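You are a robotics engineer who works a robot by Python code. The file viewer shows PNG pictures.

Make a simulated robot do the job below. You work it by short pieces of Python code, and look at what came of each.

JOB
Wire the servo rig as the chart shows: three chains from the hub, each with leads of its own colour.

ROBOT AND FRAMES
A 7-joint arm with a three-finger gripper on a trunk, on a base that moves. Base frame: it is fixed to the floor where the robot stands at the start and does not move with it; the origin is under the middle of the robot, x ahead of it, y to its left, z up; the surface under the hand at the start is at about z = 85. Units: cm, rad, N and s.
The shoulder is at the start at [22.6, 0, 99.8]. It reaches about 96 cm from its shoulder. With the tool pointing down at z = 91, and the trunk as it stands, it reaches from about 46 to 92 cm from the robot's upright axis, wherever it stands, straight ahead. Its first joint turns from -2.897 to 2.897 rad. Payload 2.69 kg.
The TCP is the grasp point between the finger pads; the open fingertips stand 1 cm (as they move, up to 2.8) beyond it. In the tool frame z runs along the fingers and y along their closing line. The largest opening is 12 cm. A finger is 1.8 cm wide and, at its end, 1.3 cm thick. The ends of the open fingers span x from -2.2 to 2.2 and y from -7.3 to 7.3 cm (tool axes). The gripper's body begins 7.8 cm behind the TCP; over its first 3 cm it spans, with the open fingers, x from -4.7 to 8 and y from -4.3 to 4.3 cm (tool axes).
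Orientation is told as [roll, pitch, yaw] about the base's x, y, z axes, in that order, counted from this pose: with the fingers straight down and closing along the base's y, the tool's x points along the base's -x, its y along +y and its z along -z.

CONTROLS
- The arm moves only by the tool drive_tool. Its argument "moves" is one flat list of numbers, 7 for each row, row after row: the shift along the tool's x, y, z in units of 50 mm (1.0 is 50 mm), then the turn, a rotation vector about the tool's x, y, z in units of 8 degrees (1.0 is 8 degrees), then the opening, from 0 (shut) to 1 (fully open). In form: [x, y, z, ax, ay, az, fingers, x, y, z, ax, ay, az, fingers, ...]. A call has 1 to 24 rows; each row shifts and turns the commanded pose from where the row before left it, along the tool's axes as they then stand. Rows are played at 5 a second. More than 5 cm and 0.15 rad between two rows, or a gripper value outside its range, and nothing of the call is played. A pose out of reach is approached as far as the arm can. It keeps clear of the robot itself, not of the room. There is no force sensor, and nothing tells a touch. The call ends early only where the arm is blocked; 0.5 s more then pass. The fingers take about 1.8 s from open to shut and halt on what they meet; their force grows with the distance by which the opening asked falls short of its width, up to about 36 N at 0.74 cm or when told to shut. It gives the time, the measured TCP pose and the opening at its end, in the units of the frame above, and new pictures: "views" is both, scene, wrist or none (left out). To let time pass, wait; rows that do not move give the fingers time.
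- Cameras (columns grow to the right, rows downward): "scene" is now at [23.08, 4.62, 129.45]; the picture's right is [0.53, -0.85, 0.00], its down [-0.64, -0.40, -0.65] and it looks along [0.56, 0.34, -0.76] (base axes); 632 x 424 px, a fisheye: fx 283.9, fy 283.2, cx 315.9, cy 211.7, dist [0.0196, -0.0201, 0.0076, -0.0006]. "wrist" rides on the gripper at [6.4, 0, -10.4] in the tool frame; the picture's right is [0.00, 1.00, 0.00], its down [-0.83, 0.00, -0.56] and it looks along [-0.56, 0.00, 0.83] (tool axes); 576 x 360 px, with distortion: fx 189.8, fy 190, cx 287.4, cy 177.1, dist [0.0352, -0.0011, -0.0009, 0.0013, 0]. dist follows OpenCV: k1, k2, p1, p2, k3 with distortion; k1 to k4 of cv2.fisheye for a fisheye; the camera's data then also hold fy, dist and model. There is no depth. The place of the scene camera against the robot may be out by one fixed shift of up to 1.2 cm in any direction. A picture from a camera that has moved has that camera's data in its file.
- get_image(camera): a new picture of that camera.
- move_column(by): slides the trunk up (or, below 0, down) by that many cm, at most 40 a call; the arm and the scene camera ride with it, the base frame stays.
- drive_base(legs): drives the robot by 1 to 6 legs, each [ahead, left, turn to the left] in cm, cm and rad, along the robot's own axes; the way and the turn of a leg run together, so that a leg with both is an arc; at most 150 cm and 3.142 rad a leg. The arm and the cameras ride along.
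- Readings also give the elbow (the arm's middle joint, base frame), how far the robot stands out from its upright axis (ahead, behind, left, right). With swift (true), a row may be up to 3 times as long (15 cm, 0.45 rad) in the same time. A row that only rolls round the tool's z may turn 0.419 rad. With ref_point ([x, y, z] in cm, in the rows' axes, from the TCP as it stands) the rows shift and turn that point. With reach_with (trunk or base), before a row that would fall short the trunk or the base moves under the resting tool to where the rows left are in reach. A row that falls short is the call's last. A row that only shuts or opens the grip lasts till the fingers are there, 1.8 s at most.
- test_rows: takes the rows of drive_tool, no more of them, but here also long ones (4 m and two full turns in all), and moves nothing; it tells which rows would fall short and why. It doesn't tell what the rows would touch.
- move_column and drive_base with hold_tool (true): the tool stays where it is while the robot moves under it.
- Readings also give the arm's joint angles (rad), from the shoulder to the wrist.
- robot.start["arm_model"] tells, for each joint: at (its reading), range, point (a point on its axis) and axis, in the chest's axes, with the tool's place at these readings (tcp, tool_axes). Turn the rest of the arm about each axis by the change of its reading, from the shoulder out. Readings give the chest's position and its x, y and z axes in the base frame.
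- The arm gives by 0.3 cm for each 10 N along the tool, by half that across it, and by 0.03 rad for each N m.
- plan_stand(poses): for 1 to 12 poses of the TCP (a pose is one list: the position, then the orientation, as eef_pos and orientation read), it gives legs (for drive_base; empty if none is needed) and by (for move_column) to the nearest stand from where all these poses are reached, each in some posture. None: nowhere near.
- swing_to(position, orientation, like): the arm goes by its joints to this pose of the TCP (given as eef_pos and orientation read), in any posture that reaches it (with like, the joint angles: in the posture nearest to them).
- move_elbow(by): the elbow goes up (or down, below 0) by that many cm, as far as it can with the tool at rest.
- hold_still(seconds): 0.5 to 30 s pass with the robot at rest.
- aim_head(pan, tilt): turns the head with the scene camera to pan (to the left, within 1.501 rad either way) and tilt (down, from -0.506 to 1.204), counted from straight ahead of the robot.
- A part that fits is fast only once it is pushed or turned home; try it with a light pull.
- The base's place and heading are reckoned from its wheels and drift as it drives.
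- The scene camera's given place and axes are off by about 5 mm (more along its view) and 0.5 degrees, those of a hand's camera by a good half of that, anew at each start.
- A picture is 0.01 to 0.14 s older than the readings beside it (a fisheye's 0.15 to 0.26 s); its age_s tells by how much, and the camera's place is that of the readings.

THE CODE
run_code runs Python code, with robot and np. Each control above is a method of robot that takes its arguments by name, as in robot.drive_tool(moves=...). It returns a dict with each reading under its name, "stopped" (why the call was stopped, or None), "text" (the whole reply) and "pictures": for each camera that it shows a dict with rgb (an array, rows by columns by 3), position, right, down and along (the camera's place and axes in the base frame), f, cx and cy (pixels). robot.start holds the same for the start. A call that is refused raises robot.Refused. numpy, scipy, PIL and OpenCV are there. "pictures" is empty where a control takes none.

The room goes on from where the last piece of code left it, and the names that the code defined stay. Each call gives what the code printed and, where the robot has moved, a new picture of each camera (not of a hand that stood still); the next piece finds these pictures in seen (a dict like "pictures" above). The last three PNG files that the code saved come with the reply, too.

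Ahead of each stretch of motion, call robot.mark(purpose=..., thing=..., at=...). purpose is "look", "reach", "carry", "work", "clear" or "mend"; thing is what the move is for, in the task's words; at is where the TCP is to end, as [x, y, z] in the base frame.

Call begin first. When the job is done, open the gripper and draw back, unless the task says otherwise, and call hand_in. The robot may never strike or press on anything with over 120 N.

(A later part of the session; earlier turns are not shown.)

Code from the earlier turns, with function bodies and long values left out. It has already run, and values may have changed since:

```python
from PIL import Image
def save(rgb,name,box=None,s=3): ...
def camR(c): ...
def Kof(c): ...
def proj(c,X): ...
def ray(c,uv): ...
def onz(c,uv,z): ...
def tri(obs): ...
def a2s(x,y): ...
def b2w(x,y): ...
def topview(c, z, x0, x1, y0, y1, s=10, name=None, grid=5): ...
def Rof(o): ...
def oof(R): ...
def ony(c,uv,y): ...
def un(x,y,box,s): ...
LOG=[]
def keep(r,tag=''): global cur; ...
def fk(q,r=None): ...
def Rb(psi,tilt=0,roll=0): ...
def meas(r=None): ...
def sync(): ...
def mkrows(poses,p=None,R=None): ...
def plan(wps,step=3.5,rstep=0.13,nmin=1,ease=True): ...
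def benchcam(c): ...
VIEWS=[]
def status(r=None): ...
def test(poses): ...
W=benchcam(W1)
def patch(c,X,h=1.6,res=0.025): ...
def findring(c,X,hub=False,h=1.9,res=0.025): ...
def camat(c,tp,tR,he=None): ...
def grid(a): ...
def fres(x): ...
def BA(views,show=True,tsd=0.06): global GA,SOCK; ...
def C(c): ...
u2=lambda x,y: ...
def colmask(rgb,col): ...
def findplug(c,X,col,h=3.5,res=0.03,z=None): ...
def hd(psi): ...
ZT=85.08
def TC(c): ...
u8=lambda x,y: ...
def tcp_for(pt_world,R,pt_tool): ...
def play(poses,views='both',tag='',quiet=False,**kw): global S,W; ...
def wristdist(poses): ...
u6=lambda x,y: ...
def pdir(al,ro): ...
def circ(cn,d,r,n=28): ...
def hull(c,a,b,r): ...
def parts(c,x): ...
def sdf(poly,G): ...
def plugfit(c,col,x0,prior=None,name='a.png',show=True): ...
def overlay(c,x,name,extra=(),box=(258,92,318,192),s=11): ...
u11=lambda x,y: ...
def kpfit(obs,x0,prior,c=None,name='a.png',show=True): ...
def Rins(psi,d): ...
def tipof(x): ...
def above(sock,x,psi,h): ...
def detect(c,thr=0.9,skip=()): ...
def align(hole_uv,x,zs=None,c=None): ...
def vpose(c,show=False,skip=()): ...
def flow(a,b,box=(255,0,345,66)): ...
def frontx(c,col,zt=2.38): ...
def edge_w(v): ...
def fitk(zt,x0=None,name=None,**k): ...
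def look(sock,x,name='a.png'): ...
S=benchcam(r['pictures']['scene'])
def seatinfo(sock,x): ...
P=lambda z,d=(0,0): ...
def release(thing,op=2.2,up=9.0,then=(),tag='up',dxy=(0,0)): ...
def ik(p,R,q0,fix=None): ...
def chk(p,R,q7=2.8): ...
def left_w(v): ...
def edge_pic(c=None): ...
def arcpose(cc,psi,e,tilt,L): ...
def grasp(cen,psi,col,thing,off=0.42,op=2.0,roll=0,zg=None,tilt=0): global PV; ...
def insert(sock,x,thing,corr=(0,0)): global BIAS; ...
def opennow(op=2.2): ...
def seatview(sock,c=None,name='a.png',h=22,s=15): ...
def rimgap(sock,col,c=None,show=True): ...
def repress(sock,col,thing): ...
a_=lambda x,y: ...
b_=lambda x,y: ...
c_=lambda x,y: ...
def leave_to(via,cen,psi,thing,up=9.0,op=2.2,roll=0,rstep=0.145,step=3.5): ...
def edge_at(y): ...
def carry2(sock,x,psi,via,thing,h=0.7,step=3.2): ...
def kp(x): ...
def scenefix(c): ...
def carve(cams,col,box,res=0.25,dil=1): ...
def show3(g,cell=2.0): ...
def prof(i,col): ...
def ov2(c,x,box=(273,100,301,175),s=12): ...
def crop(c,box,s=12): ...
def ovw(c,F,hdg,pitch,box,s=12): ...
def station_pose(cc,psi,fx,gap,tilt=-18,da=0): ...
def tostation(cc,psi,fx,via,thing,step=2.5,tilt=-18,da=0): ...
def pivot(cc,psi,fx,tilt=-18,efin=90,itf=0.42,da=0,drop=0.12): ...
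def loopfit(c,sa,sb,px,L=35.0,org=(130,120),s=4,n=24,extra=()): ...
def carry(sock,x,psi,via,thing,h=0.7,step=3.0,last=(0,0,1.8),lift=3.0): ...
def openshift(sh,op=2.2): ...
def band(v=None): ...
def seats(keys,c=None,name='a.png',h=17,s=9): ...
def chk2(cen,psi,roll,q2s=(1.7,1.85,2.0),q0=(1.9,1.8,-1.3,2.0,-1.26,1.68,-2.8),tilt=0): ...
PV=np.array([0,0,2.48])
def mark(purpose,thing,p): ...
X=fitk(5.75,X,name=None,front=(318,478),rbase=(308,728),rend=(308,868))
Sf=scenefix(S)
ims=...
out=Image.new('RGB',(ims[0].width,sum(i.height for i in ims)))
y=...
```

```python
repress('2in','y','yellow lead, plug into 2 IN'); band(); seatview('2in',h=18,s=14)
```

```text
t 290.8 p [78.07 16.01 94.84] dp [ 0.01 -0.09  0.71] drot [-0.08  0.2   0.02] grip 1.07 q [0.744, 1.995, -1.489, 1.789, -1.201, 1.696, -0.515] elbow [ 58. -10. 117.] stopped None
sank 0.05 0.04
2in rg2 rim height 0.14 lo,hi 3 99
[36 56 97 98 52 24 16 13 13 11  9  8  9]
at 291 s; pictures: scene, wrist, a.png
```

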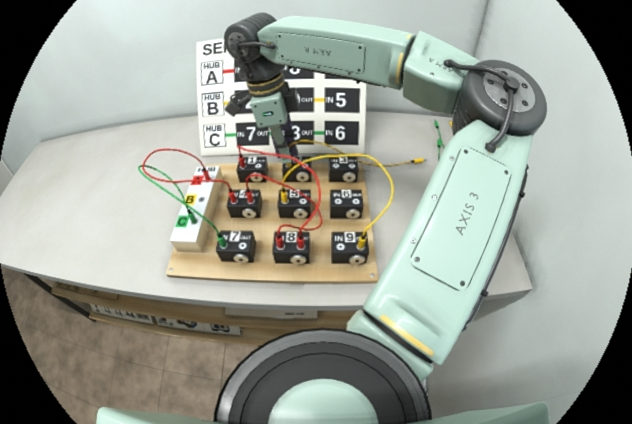

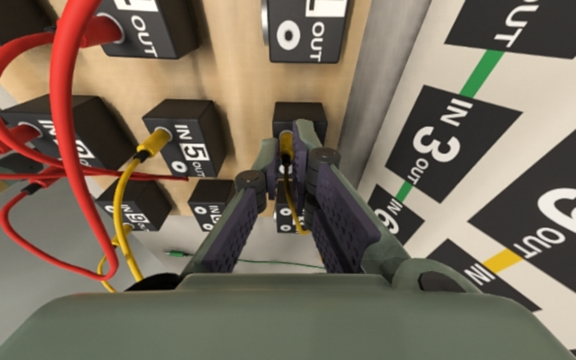

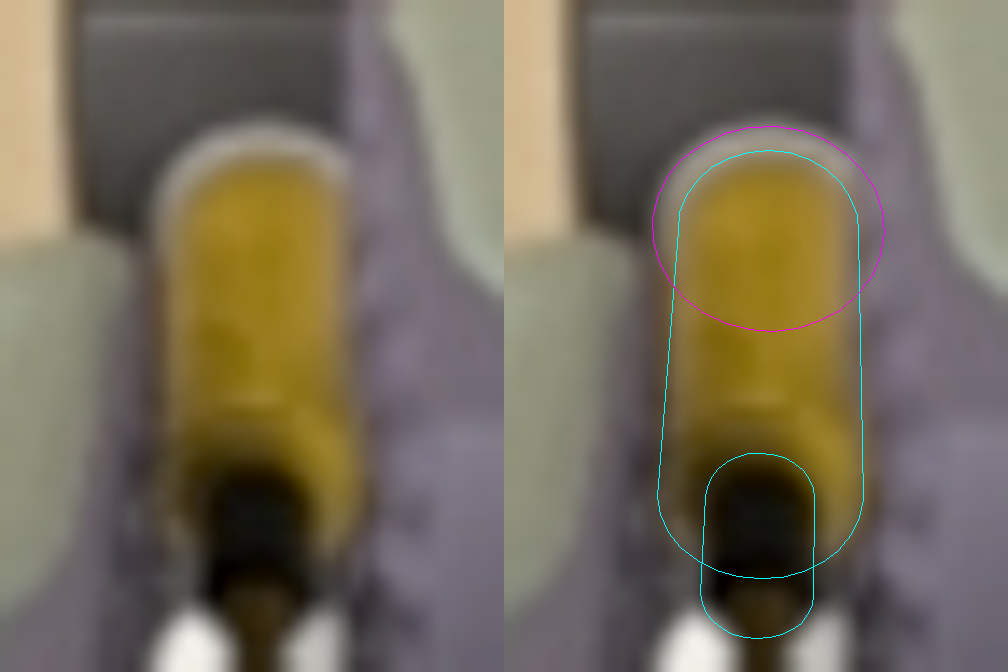

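```python
leave_to([((78.6,14.5,103.5),82,-5),((82,0,104.5),20),((84.6,-12.5,101),-45)],(85.27,-15.97),-72,'yellow lead, plug for hub B')
print(findplug(C(W),(85.27,-15.97,85.62),'y')); save(S['rgb'],'b.png',(130,100,500,290),3.6)
```

```text
30 (np.float64(51.2), np.float64(61.8))
t 298.4 p [ 85.06 -15.66  91.79] dp [-0.08 -0.09 -0.21] drot [-0.29 -0.46 -0.35] grip 2.22 q [1.129, 1.918, -1.646, 1.347, -1.208, 1.583, 1.457] elbow [ 49. -20. 114.] stopped None
(array([ 85.57598193, -15.98937103,  85.62      ]), np.float64(102.37669808308199), np.float64(2.57929495596341), np.float64(1.0166375113878434))
at 298 s; pictures: scene, wrist, a.png, b.png
```

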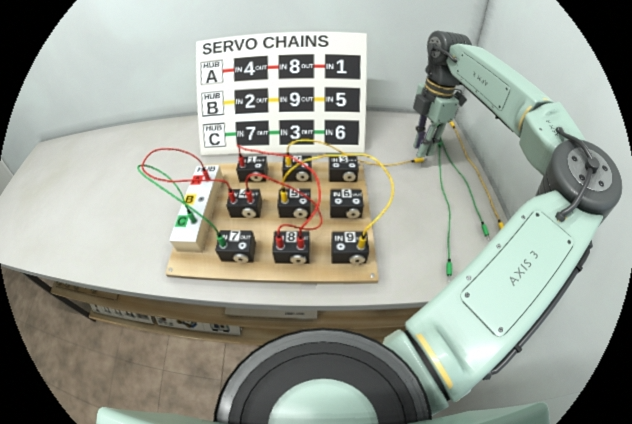

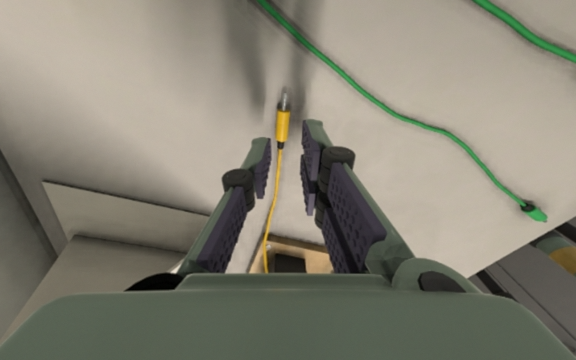

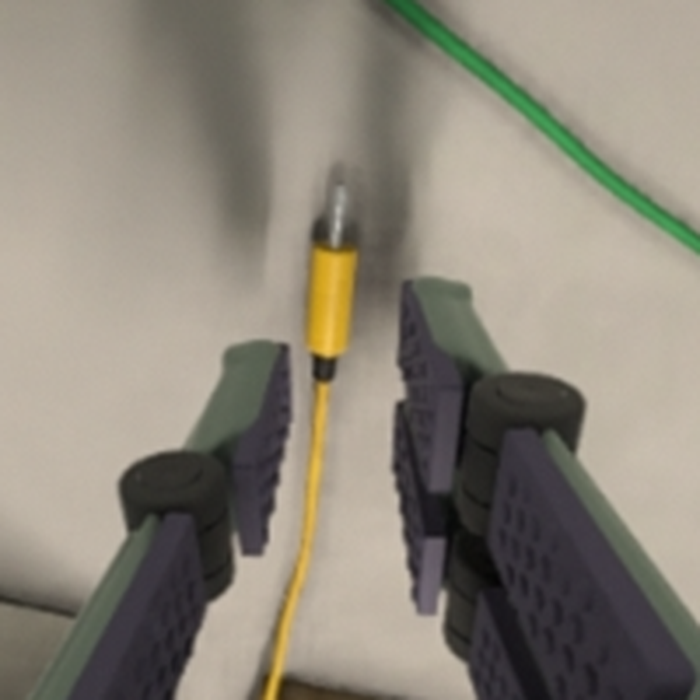

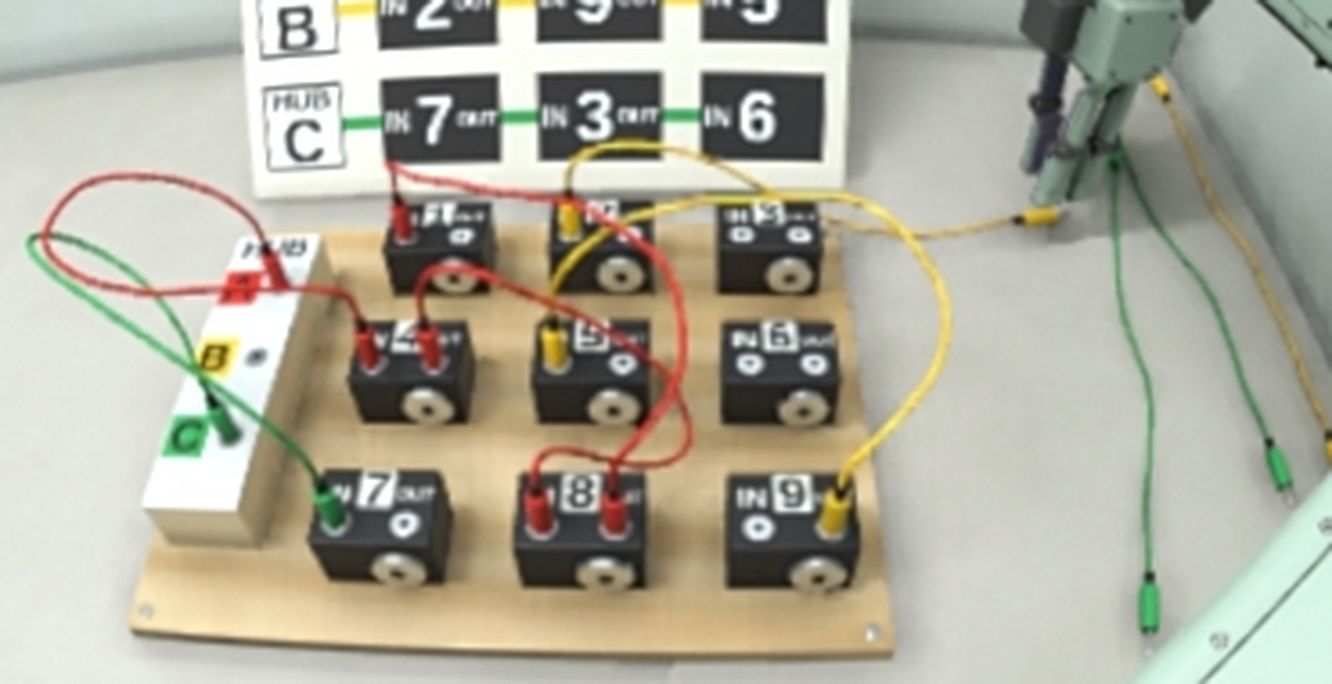

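```python
ims=[crop(W,(268,85,298,160))]
F=onz(C(W),[188+335/3.5-.5,40+250/3.5-.5],85.62)[0]; print(F)
for pt in (0,-7,-14): ims.append(ovw(W,F,-77.5,pt,(268,85,298,160)))
Image.fromarray(np.hstack(ims)).save('a.png')
u=proj(scenefix(S),F)[0]; save(S['rgb'],'b.png',(int(u[0])-45,int(u[1])-20,int(u[0])+15,int(u[1])+20),18)
```

```text
[ 85.85929568 -17.25200339  85.62      ]
at 298 s; pictures: a.png, b.png
```

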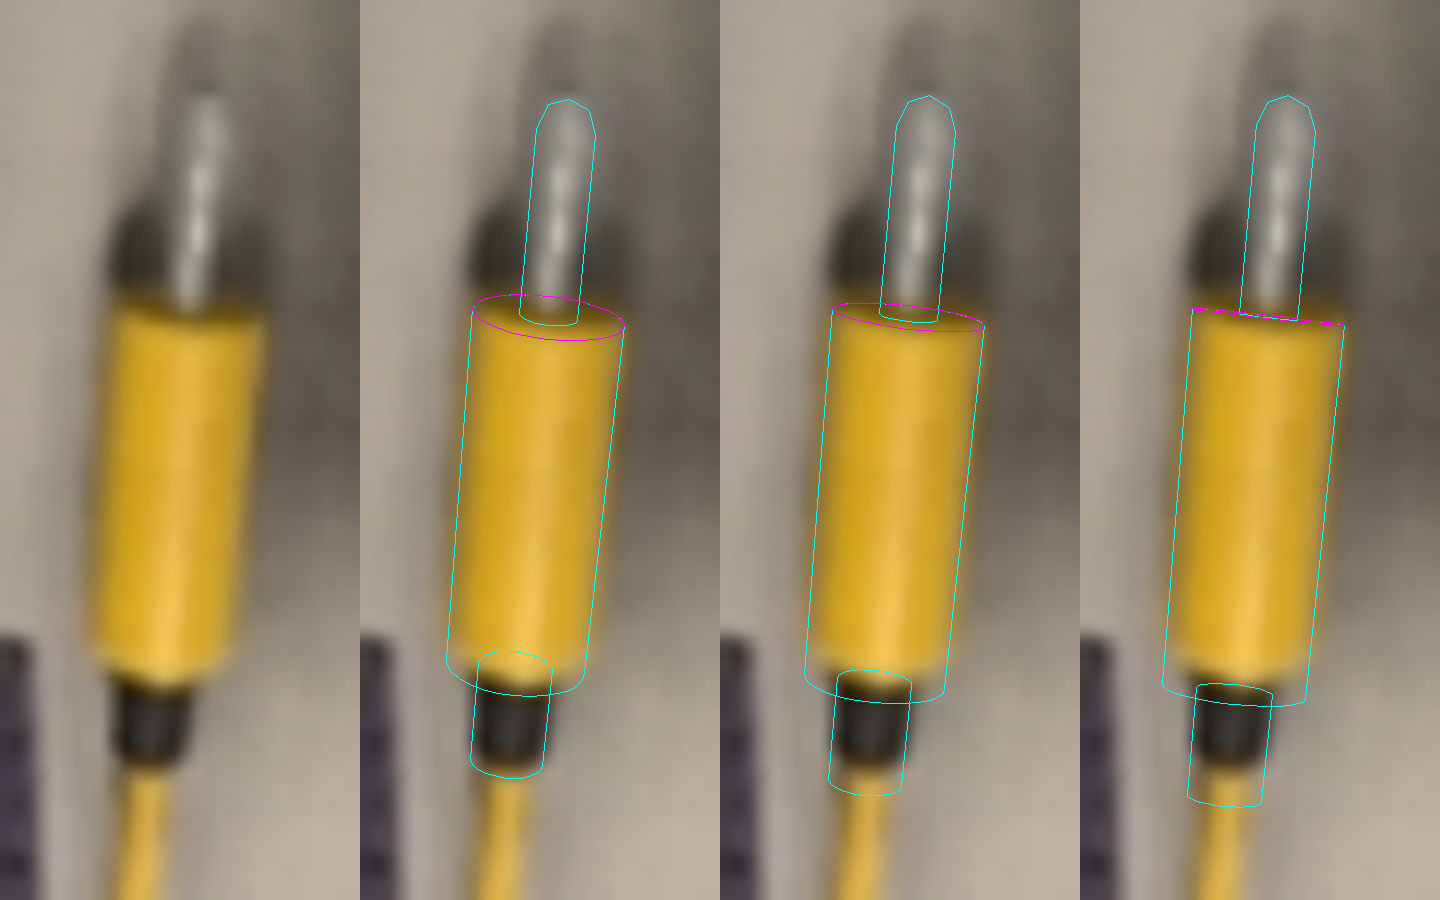

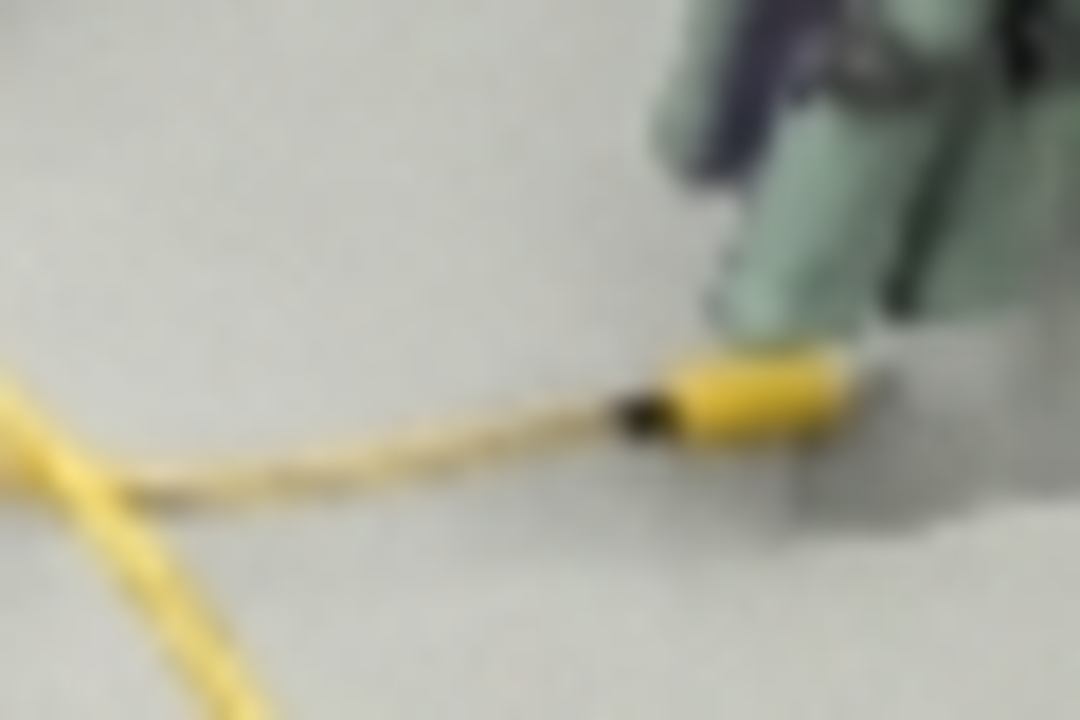

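```python
fx=grasp((85.58,-15.99),-77.5,'y','yellow lead, plug for hub B')
assert 1.6<fx<2.15 and 0.95<cur['grip_width']<1.2
cc=np.array([82.3,-1.5,ZT+0.45])
tostation(cc,90,fx,[((85.4,-14.6,91),-70,0),((84.5,-10.5,94.5),-10,0),((83.3,-7,94),55,-6)],'yellow lead, plug for hub B')
overlay(W,[fx-0.05,-0.03,PV[2],90,0],'a.png')
```

```text
t 299.5 p [ 85.53 -15.45  87.98] dp [0.04 0.13 0.01] drot [ 0.    0.17 -0.01] grip 2.22 q [1.126, 1.883, -1.695, 1.382, -1.244, 1.513, 1.581] elbow [ 50. -20. 113.] stopped None
t 300.7 p [ 85.49 -15.6   87.87] dp [-0.    0.07 -0.1 ] drot [0.34 0.23 0.45] grip 1.11 q [1.131, 1.883, -1.695, 1.386, -1.246, 1.506, 1.587] elbow [ 50. -21. 112.] stopped None
front x 1.8 TCP z 87.87
29 (np.float64(51.9), np.float64(60.2))
t 307.5 p [82.38 -4.21 88.78] dp [0.04 0.02 0.14] drot [-0.02 -0.11 -0.05] grip 1.13 q [1.007, 1.848, -1.566, 1.733, -1.536, 1.74, -0.866] elbow [ 53. -18. 111.] stopped None
tip centre [82.33 -2.03 85.67] [82.3  -1.5  85.53] edge in picture [82.33 -1.26 86.15]
at 307 s; pictures: scene, wrist, b.png, a.png
```

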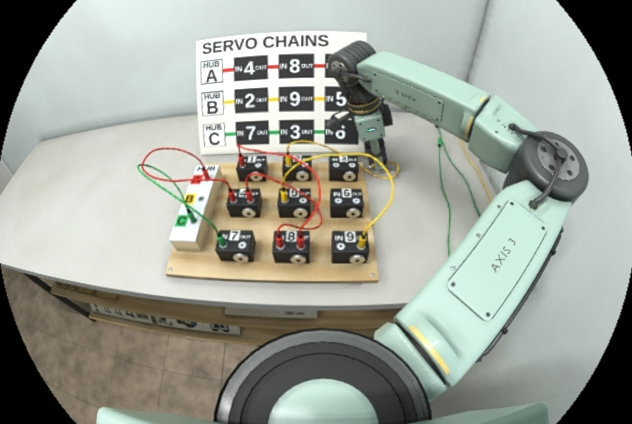

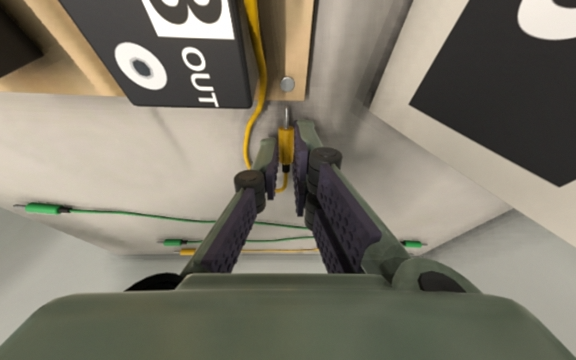

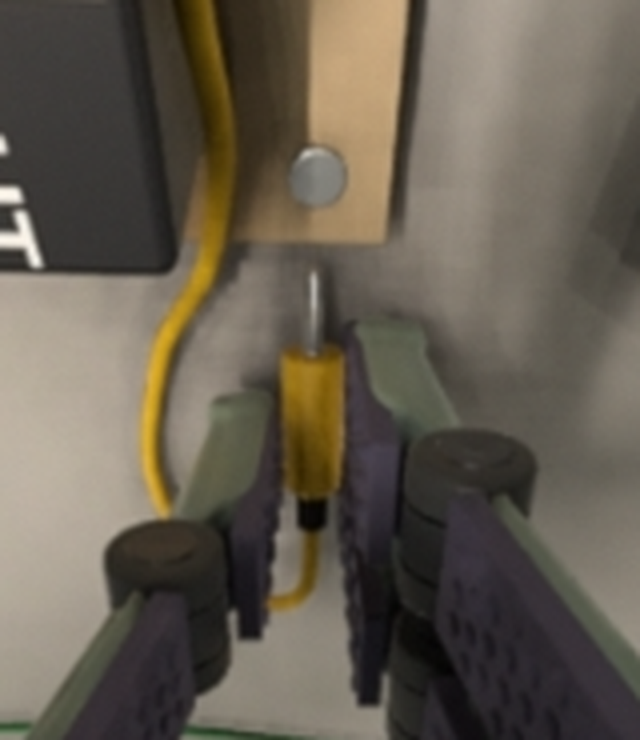

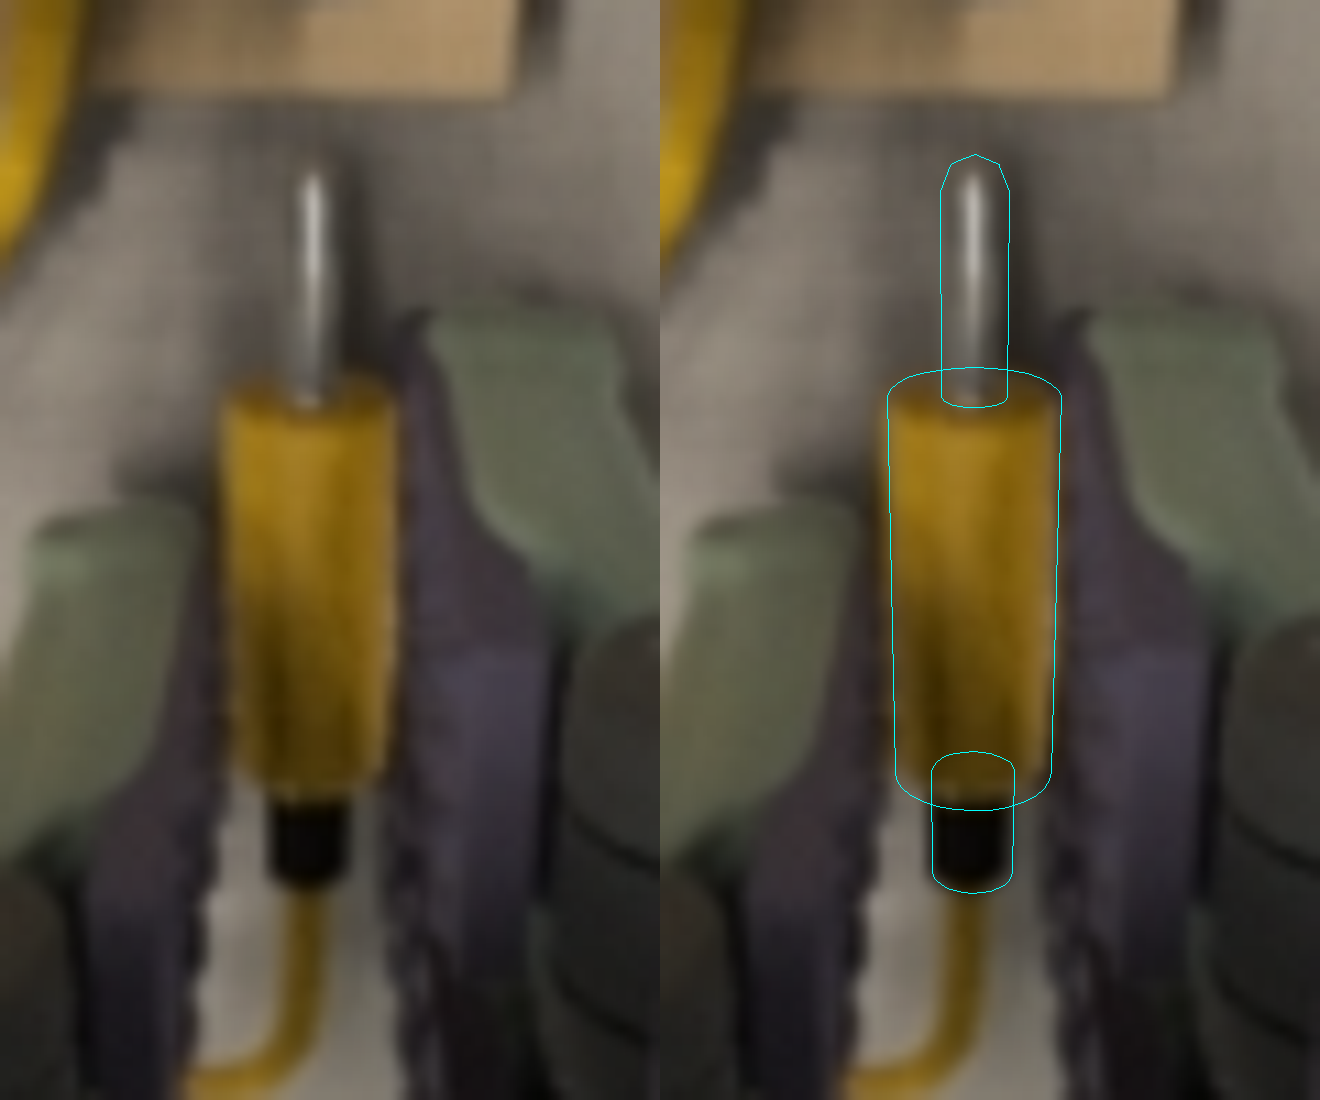

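```python
e=edge_at(242.5); print(e); fx=1.78
cc=np.array([82.3,e[1]-0.2,ZT+0.44]); zt=pivot(cc,90,fx,itf=0.38); overlay(W,X,'a.png'); save(S['rgb'],'b.png',(130,100,500,290),3.6)
```

```text
[82.34193495 -1.26414449 86.15      ]
t 309.8 p [82.28 -1.54 90.37] dp [-0.02 -0.07 -0.14] drot [ 0.06 -0.23 -0.11] grip 1.1 q [1.07, 1.763, -1.429, 1.679, -1.365, 1.691, -0.935] elbow [ 52. -20. 109.] stopped None
tip z in tool 5.26 tip x 0.07
at 310 s; pictures: scene, wrist, a.png, b.png
```

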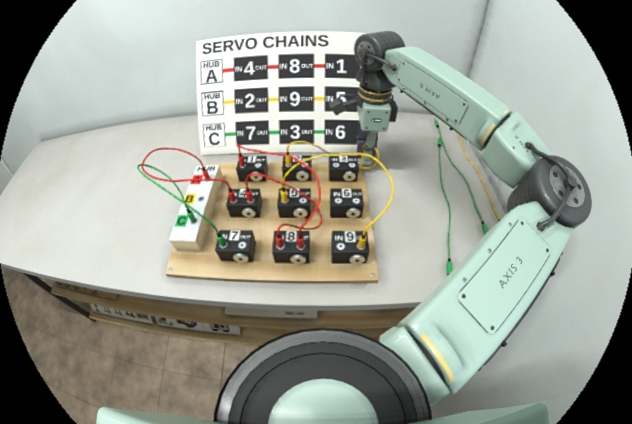

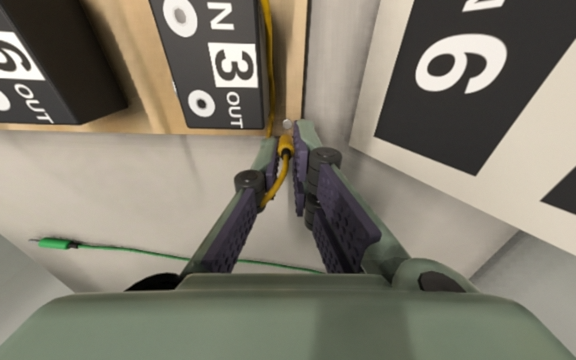

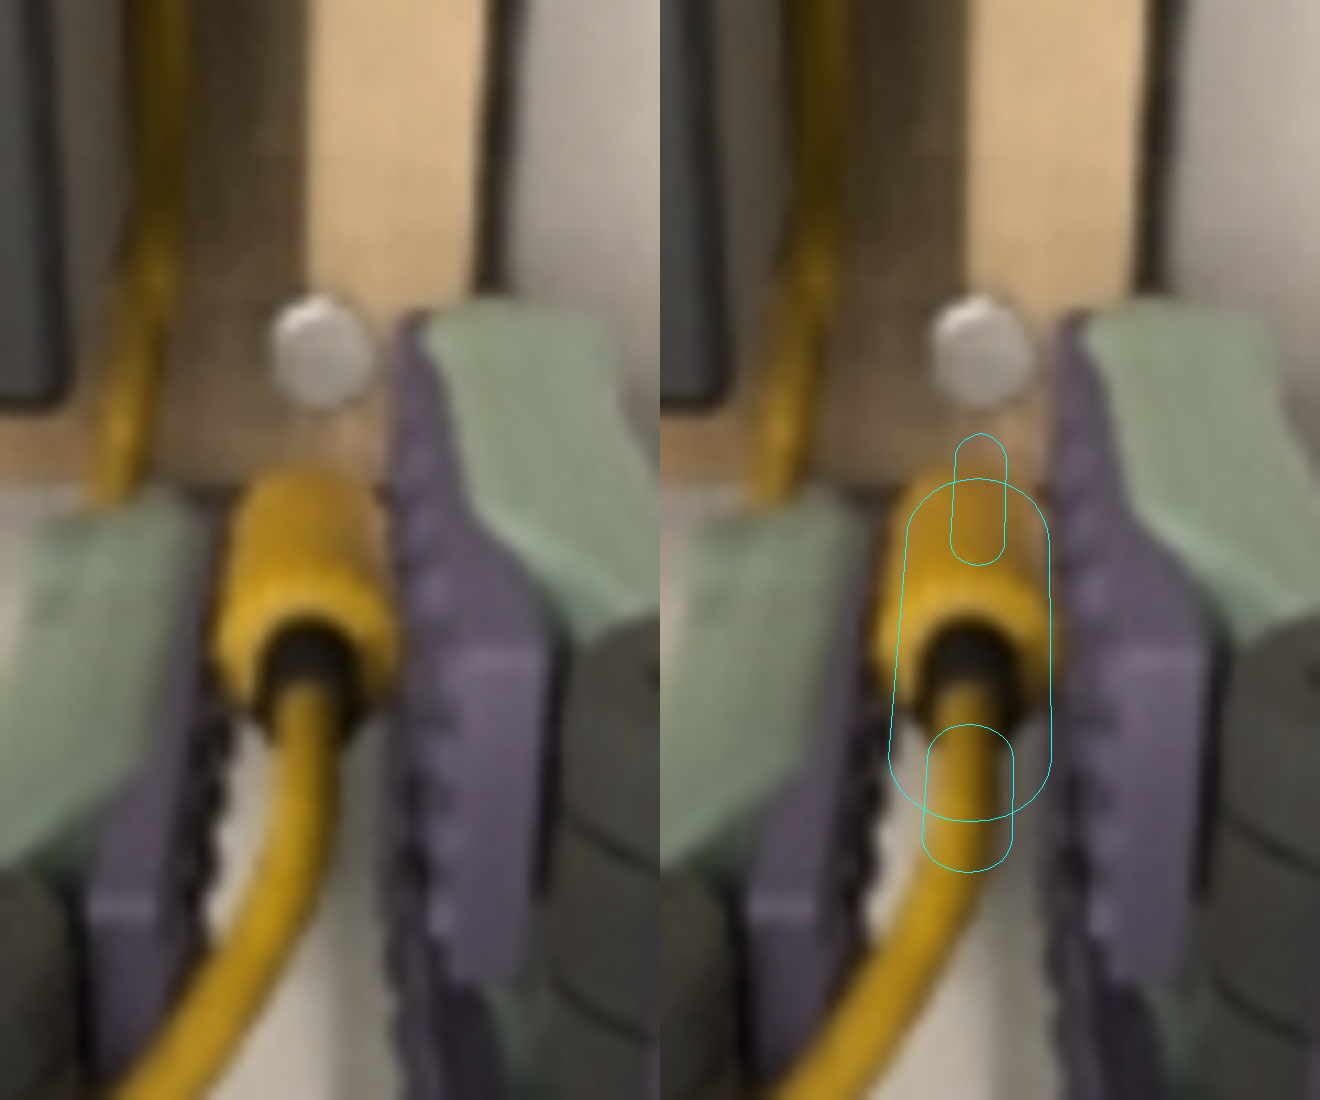

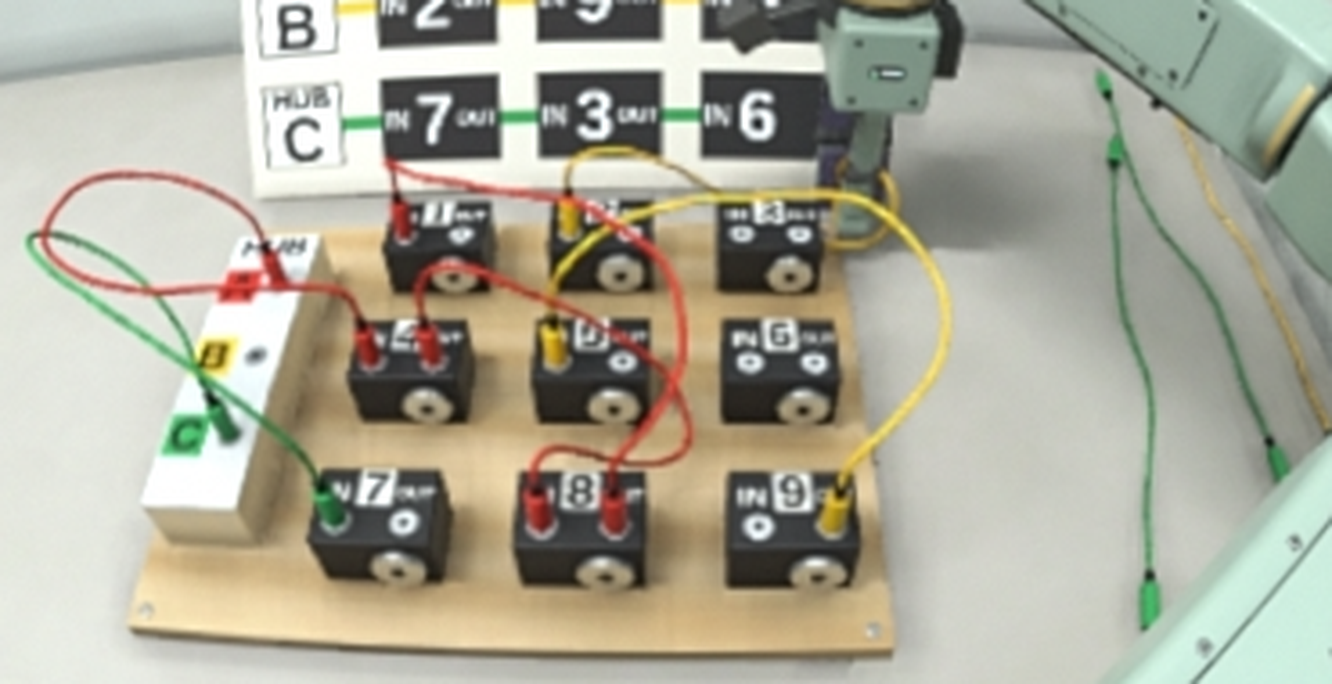

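```python
X=fitk(4.8,[0,0,3.4,-8,0],name='a.png',front=(306,465),rbase=(306,615),rend=(305,748),rearL=(398,640),rearR=(218,640)) if False else fitk(4.8,[0,0,3.4,-8,0],name='a.png',front=(306,465),rbase=(306,615),rend=(305,748))
Sf=scenefix(S)
g=carve([Sf,C(VIEWS[120]),C(VIEWS[123])],'r',[(58,80),(25,46),(92,106)],res=0.25,dil=0)
for w0 in np.arange(25,46,1.5):
    s=g[(np.abs(g[:,1]-w0)<0.3)&(g[:,0]<72)]
    if len(s): print(w0,len(s),s.mean(0).round(1),s.std(0).round(1))
PA,cst=loopfit(Sf,'4in','A',[(363,325),(350,302),(325,292),(270,289),(200,291),(140,291),(85,281),(55,262),(45,240),(55,208),(85,184),(125,174),(175,178),(220,195),(250,220),(266,248)],org=(130,100),s=3.6,L=34); print(PA[::2].round(1))
```

```text
front [ 0.31 -0.09  3.43] alpha,rho [-8.5 -0.4] sd [0.04 0.03 0.08 0.62 0.56] tip [ 0.11 -0.1   4.81] rear [ 0.7  -0.07  0.86] res [ 0.   0.2 -0.1 -1.   0.1  0.8  0.2]
25.0 95 [67.2 25.1 93. ] [0.7 0.1 0.8]
26.5 67 [69.6 26.5 93.6] [0.9 0.2 1.2]
28.0 6 [66.8 28.1 97.2] [0.2 0.2 0.1]
29.5 21 [66.3 29.5 97.9] [0.5 0.2 0.1]
31.0 4 [65.6 30.8 98.4] [0.3 0.  0.1]
32.5 39 [70.7 32.7 93.4] [1.8 0.1 1.7]
34.0 2 [69.9 33.8 94.2] [0.1 0.  0. ]
35.5 3 [68.2 35.4 95.7] [0.2 0.1 0.1]
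[[ 68.1  25.5  93.5]
 [ 68.1  27.2  95.6]
 [ 68.5  29.1  97.6]
 [ 66.5  30.7  98.1]
 [ 65.5  33.4  98.5]
 [ 65.1  36.1  99.3]
 [ 65.4  38.6 100.7]
 [ 67.6  39.4 102.1]
 [ 70.1  38.1 101.9]
 [ 71.9  36.3 100.6]
 [ 73.2  34.6  98.6]
 [ 74.   33.2  96.2]
 [ 74.1  32.4  93.5]]
at 310 s; pictures: a.png
```

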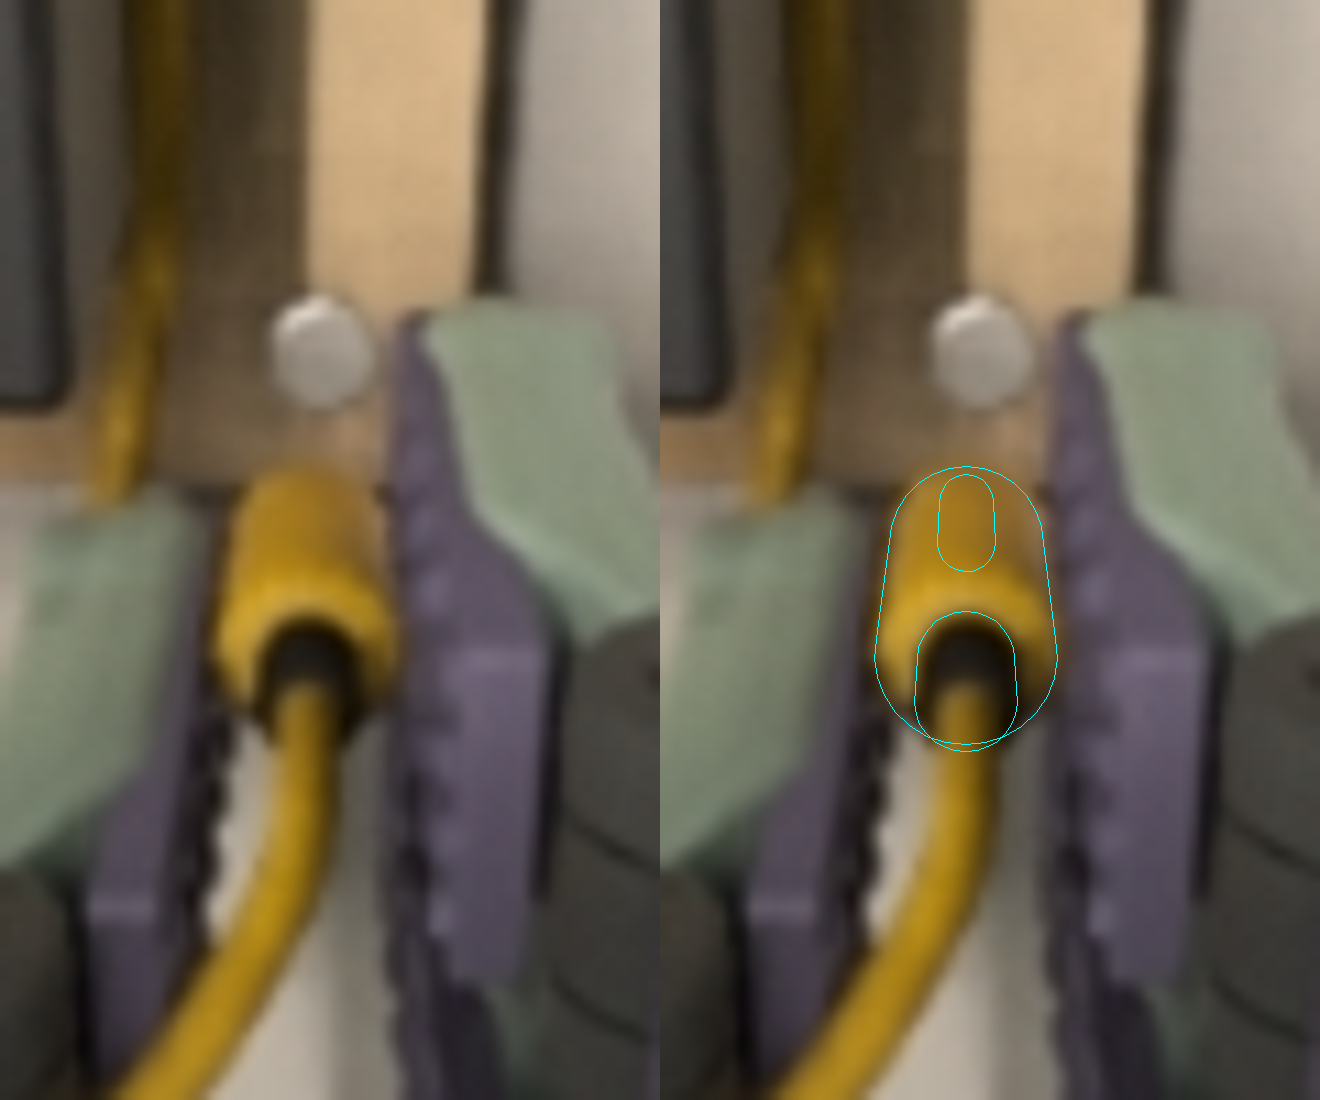

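```python
carry('B',X,98,[((82,-1,102),90),((80,10,110.5),90),((73.5,24.5,110),94),((69.0,31.6,104),None)],'yellow lead, plug for hub B',step=3.3); save(S['rgb'],'b.png',(130,100,500,290),3.6)
```

```text
(np.float64(45.4), np.float64(58.4)) 22
t 314.7 p [68.62 31.77 95.8 ] dp [-0.21  0.12  0.28] drot [0.32 0.38 0.19] grip 1.1 q [0.579, 1.836, -1.276, 1.984, -1.173, 1.573, -0.23] elbow [ 63.  -7. 112.] stopped None
preB 1 [ 0.144 -0.018 -0.049] [ 0.0003 -0.0009  0.001 ] cost 2.3
predicted hole at [316. 486.]
at 315 s; pictures: scene, wrist, a.png, b.png
```

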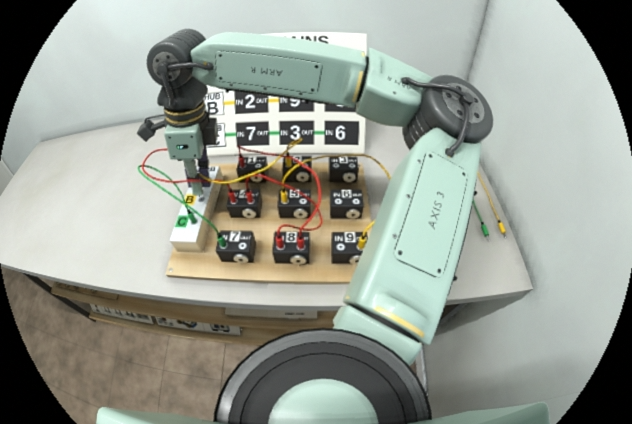

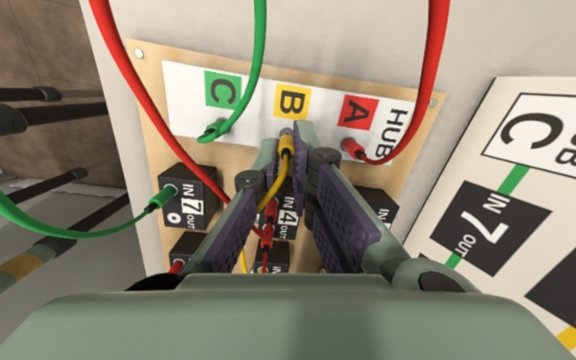

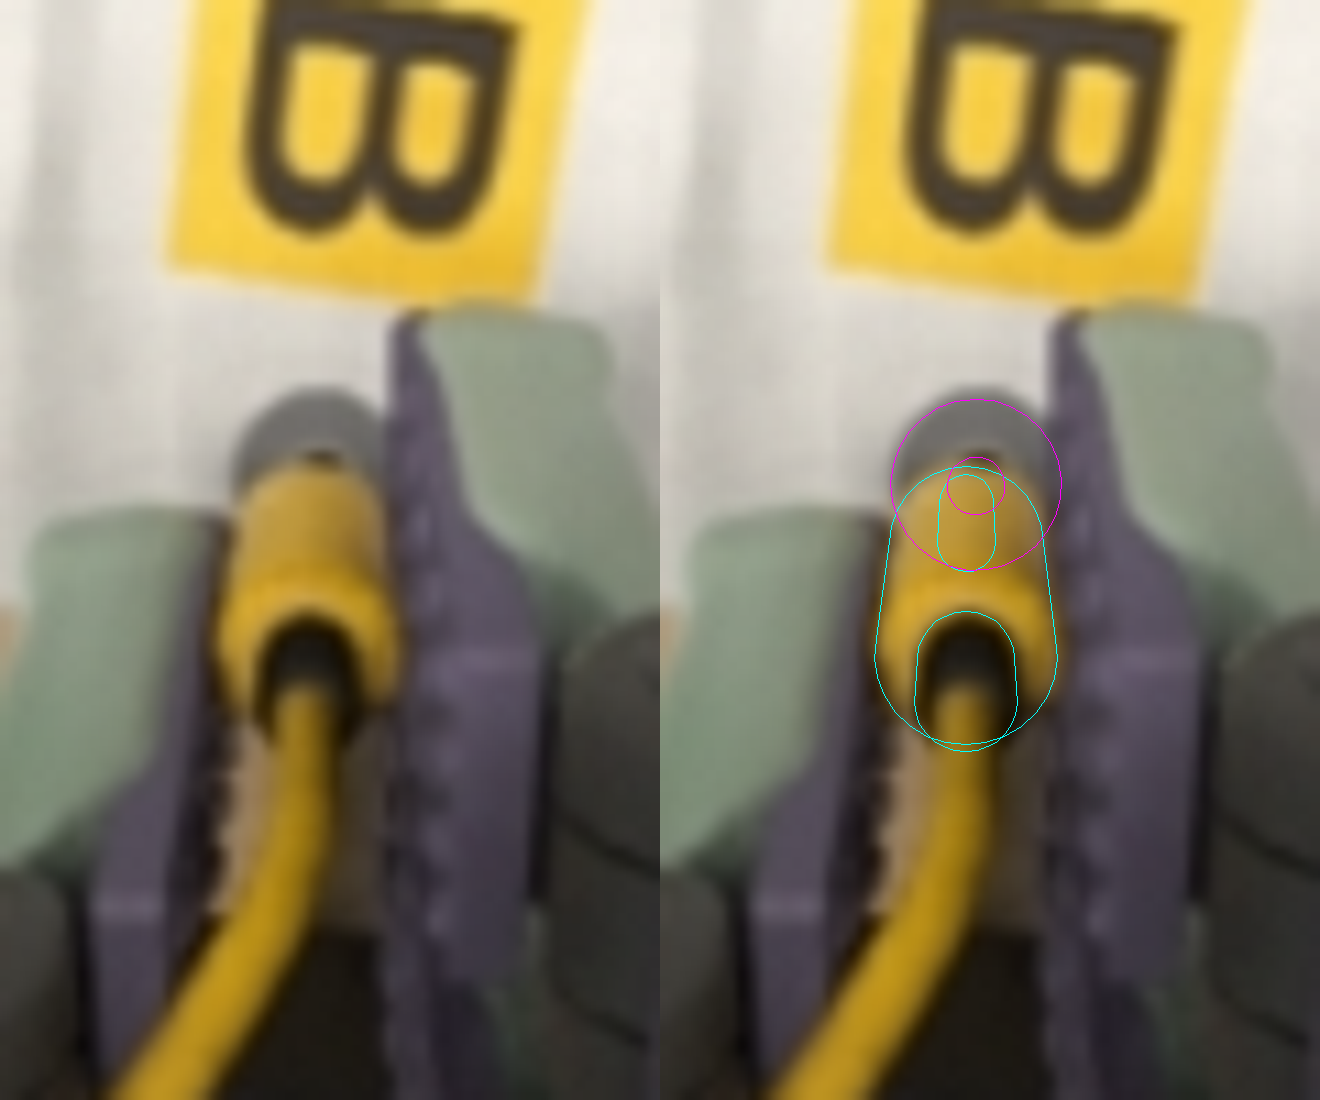

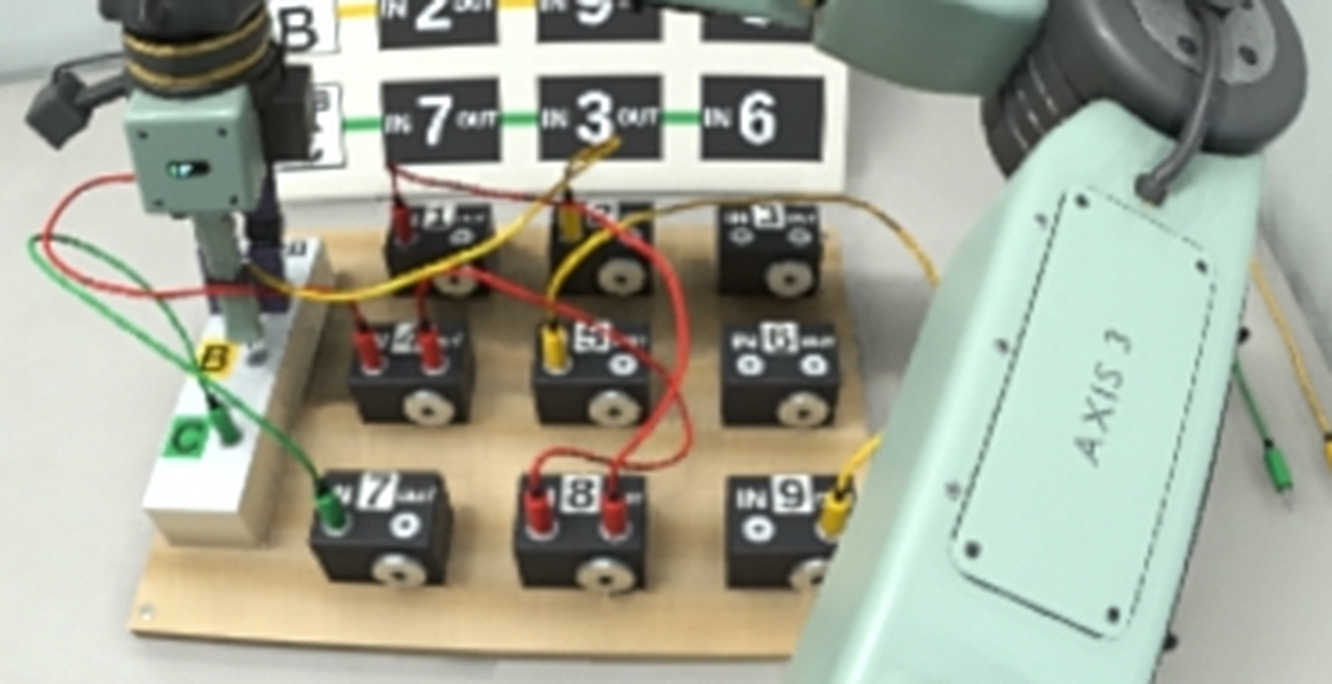

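```python
insert('B',X,'yellow lead, plug into hub B',corr=(0.02,0.07)); rimgap('B','y'); band(); seats(['B','A','C','7in'],name='b.png',h=19)
```

```text
move [ 0.11 -0.06 -0.94] lean [-0.3  0.3]
tip rel [-0.01  0.04 -0.59] lag 0.08
t 316.7 p [68.76 31.62 93.44] dp [-0.17  0.03  1.06] drot [ 0.02  0.84 -0.15] grip 1.1 q [0.592, 1.801, -1.316, 2.016, -1.218, 1.532, -0.236] elbow [ 62.  -7. 111.] stopped None
tip rel [-0.03  0.04 -1.39] G [180 159 117 103 117 133 140 142 145 148 150 152 154 151]
press N 26
in2 1 [ 0.046 -0.004 -0.027] [ 0.0002 -0.0004  0.0004] cost 0.3
predicted hole at [310. 545.]
rise at pull 0.024 0.01
B pull rim height 0.1 lo,hi 12 105
[171 170 171 154 109  82  78  73  63  56  56  57  57]
at 317 s; pictures: scene, wrist, a.png, b.png
```

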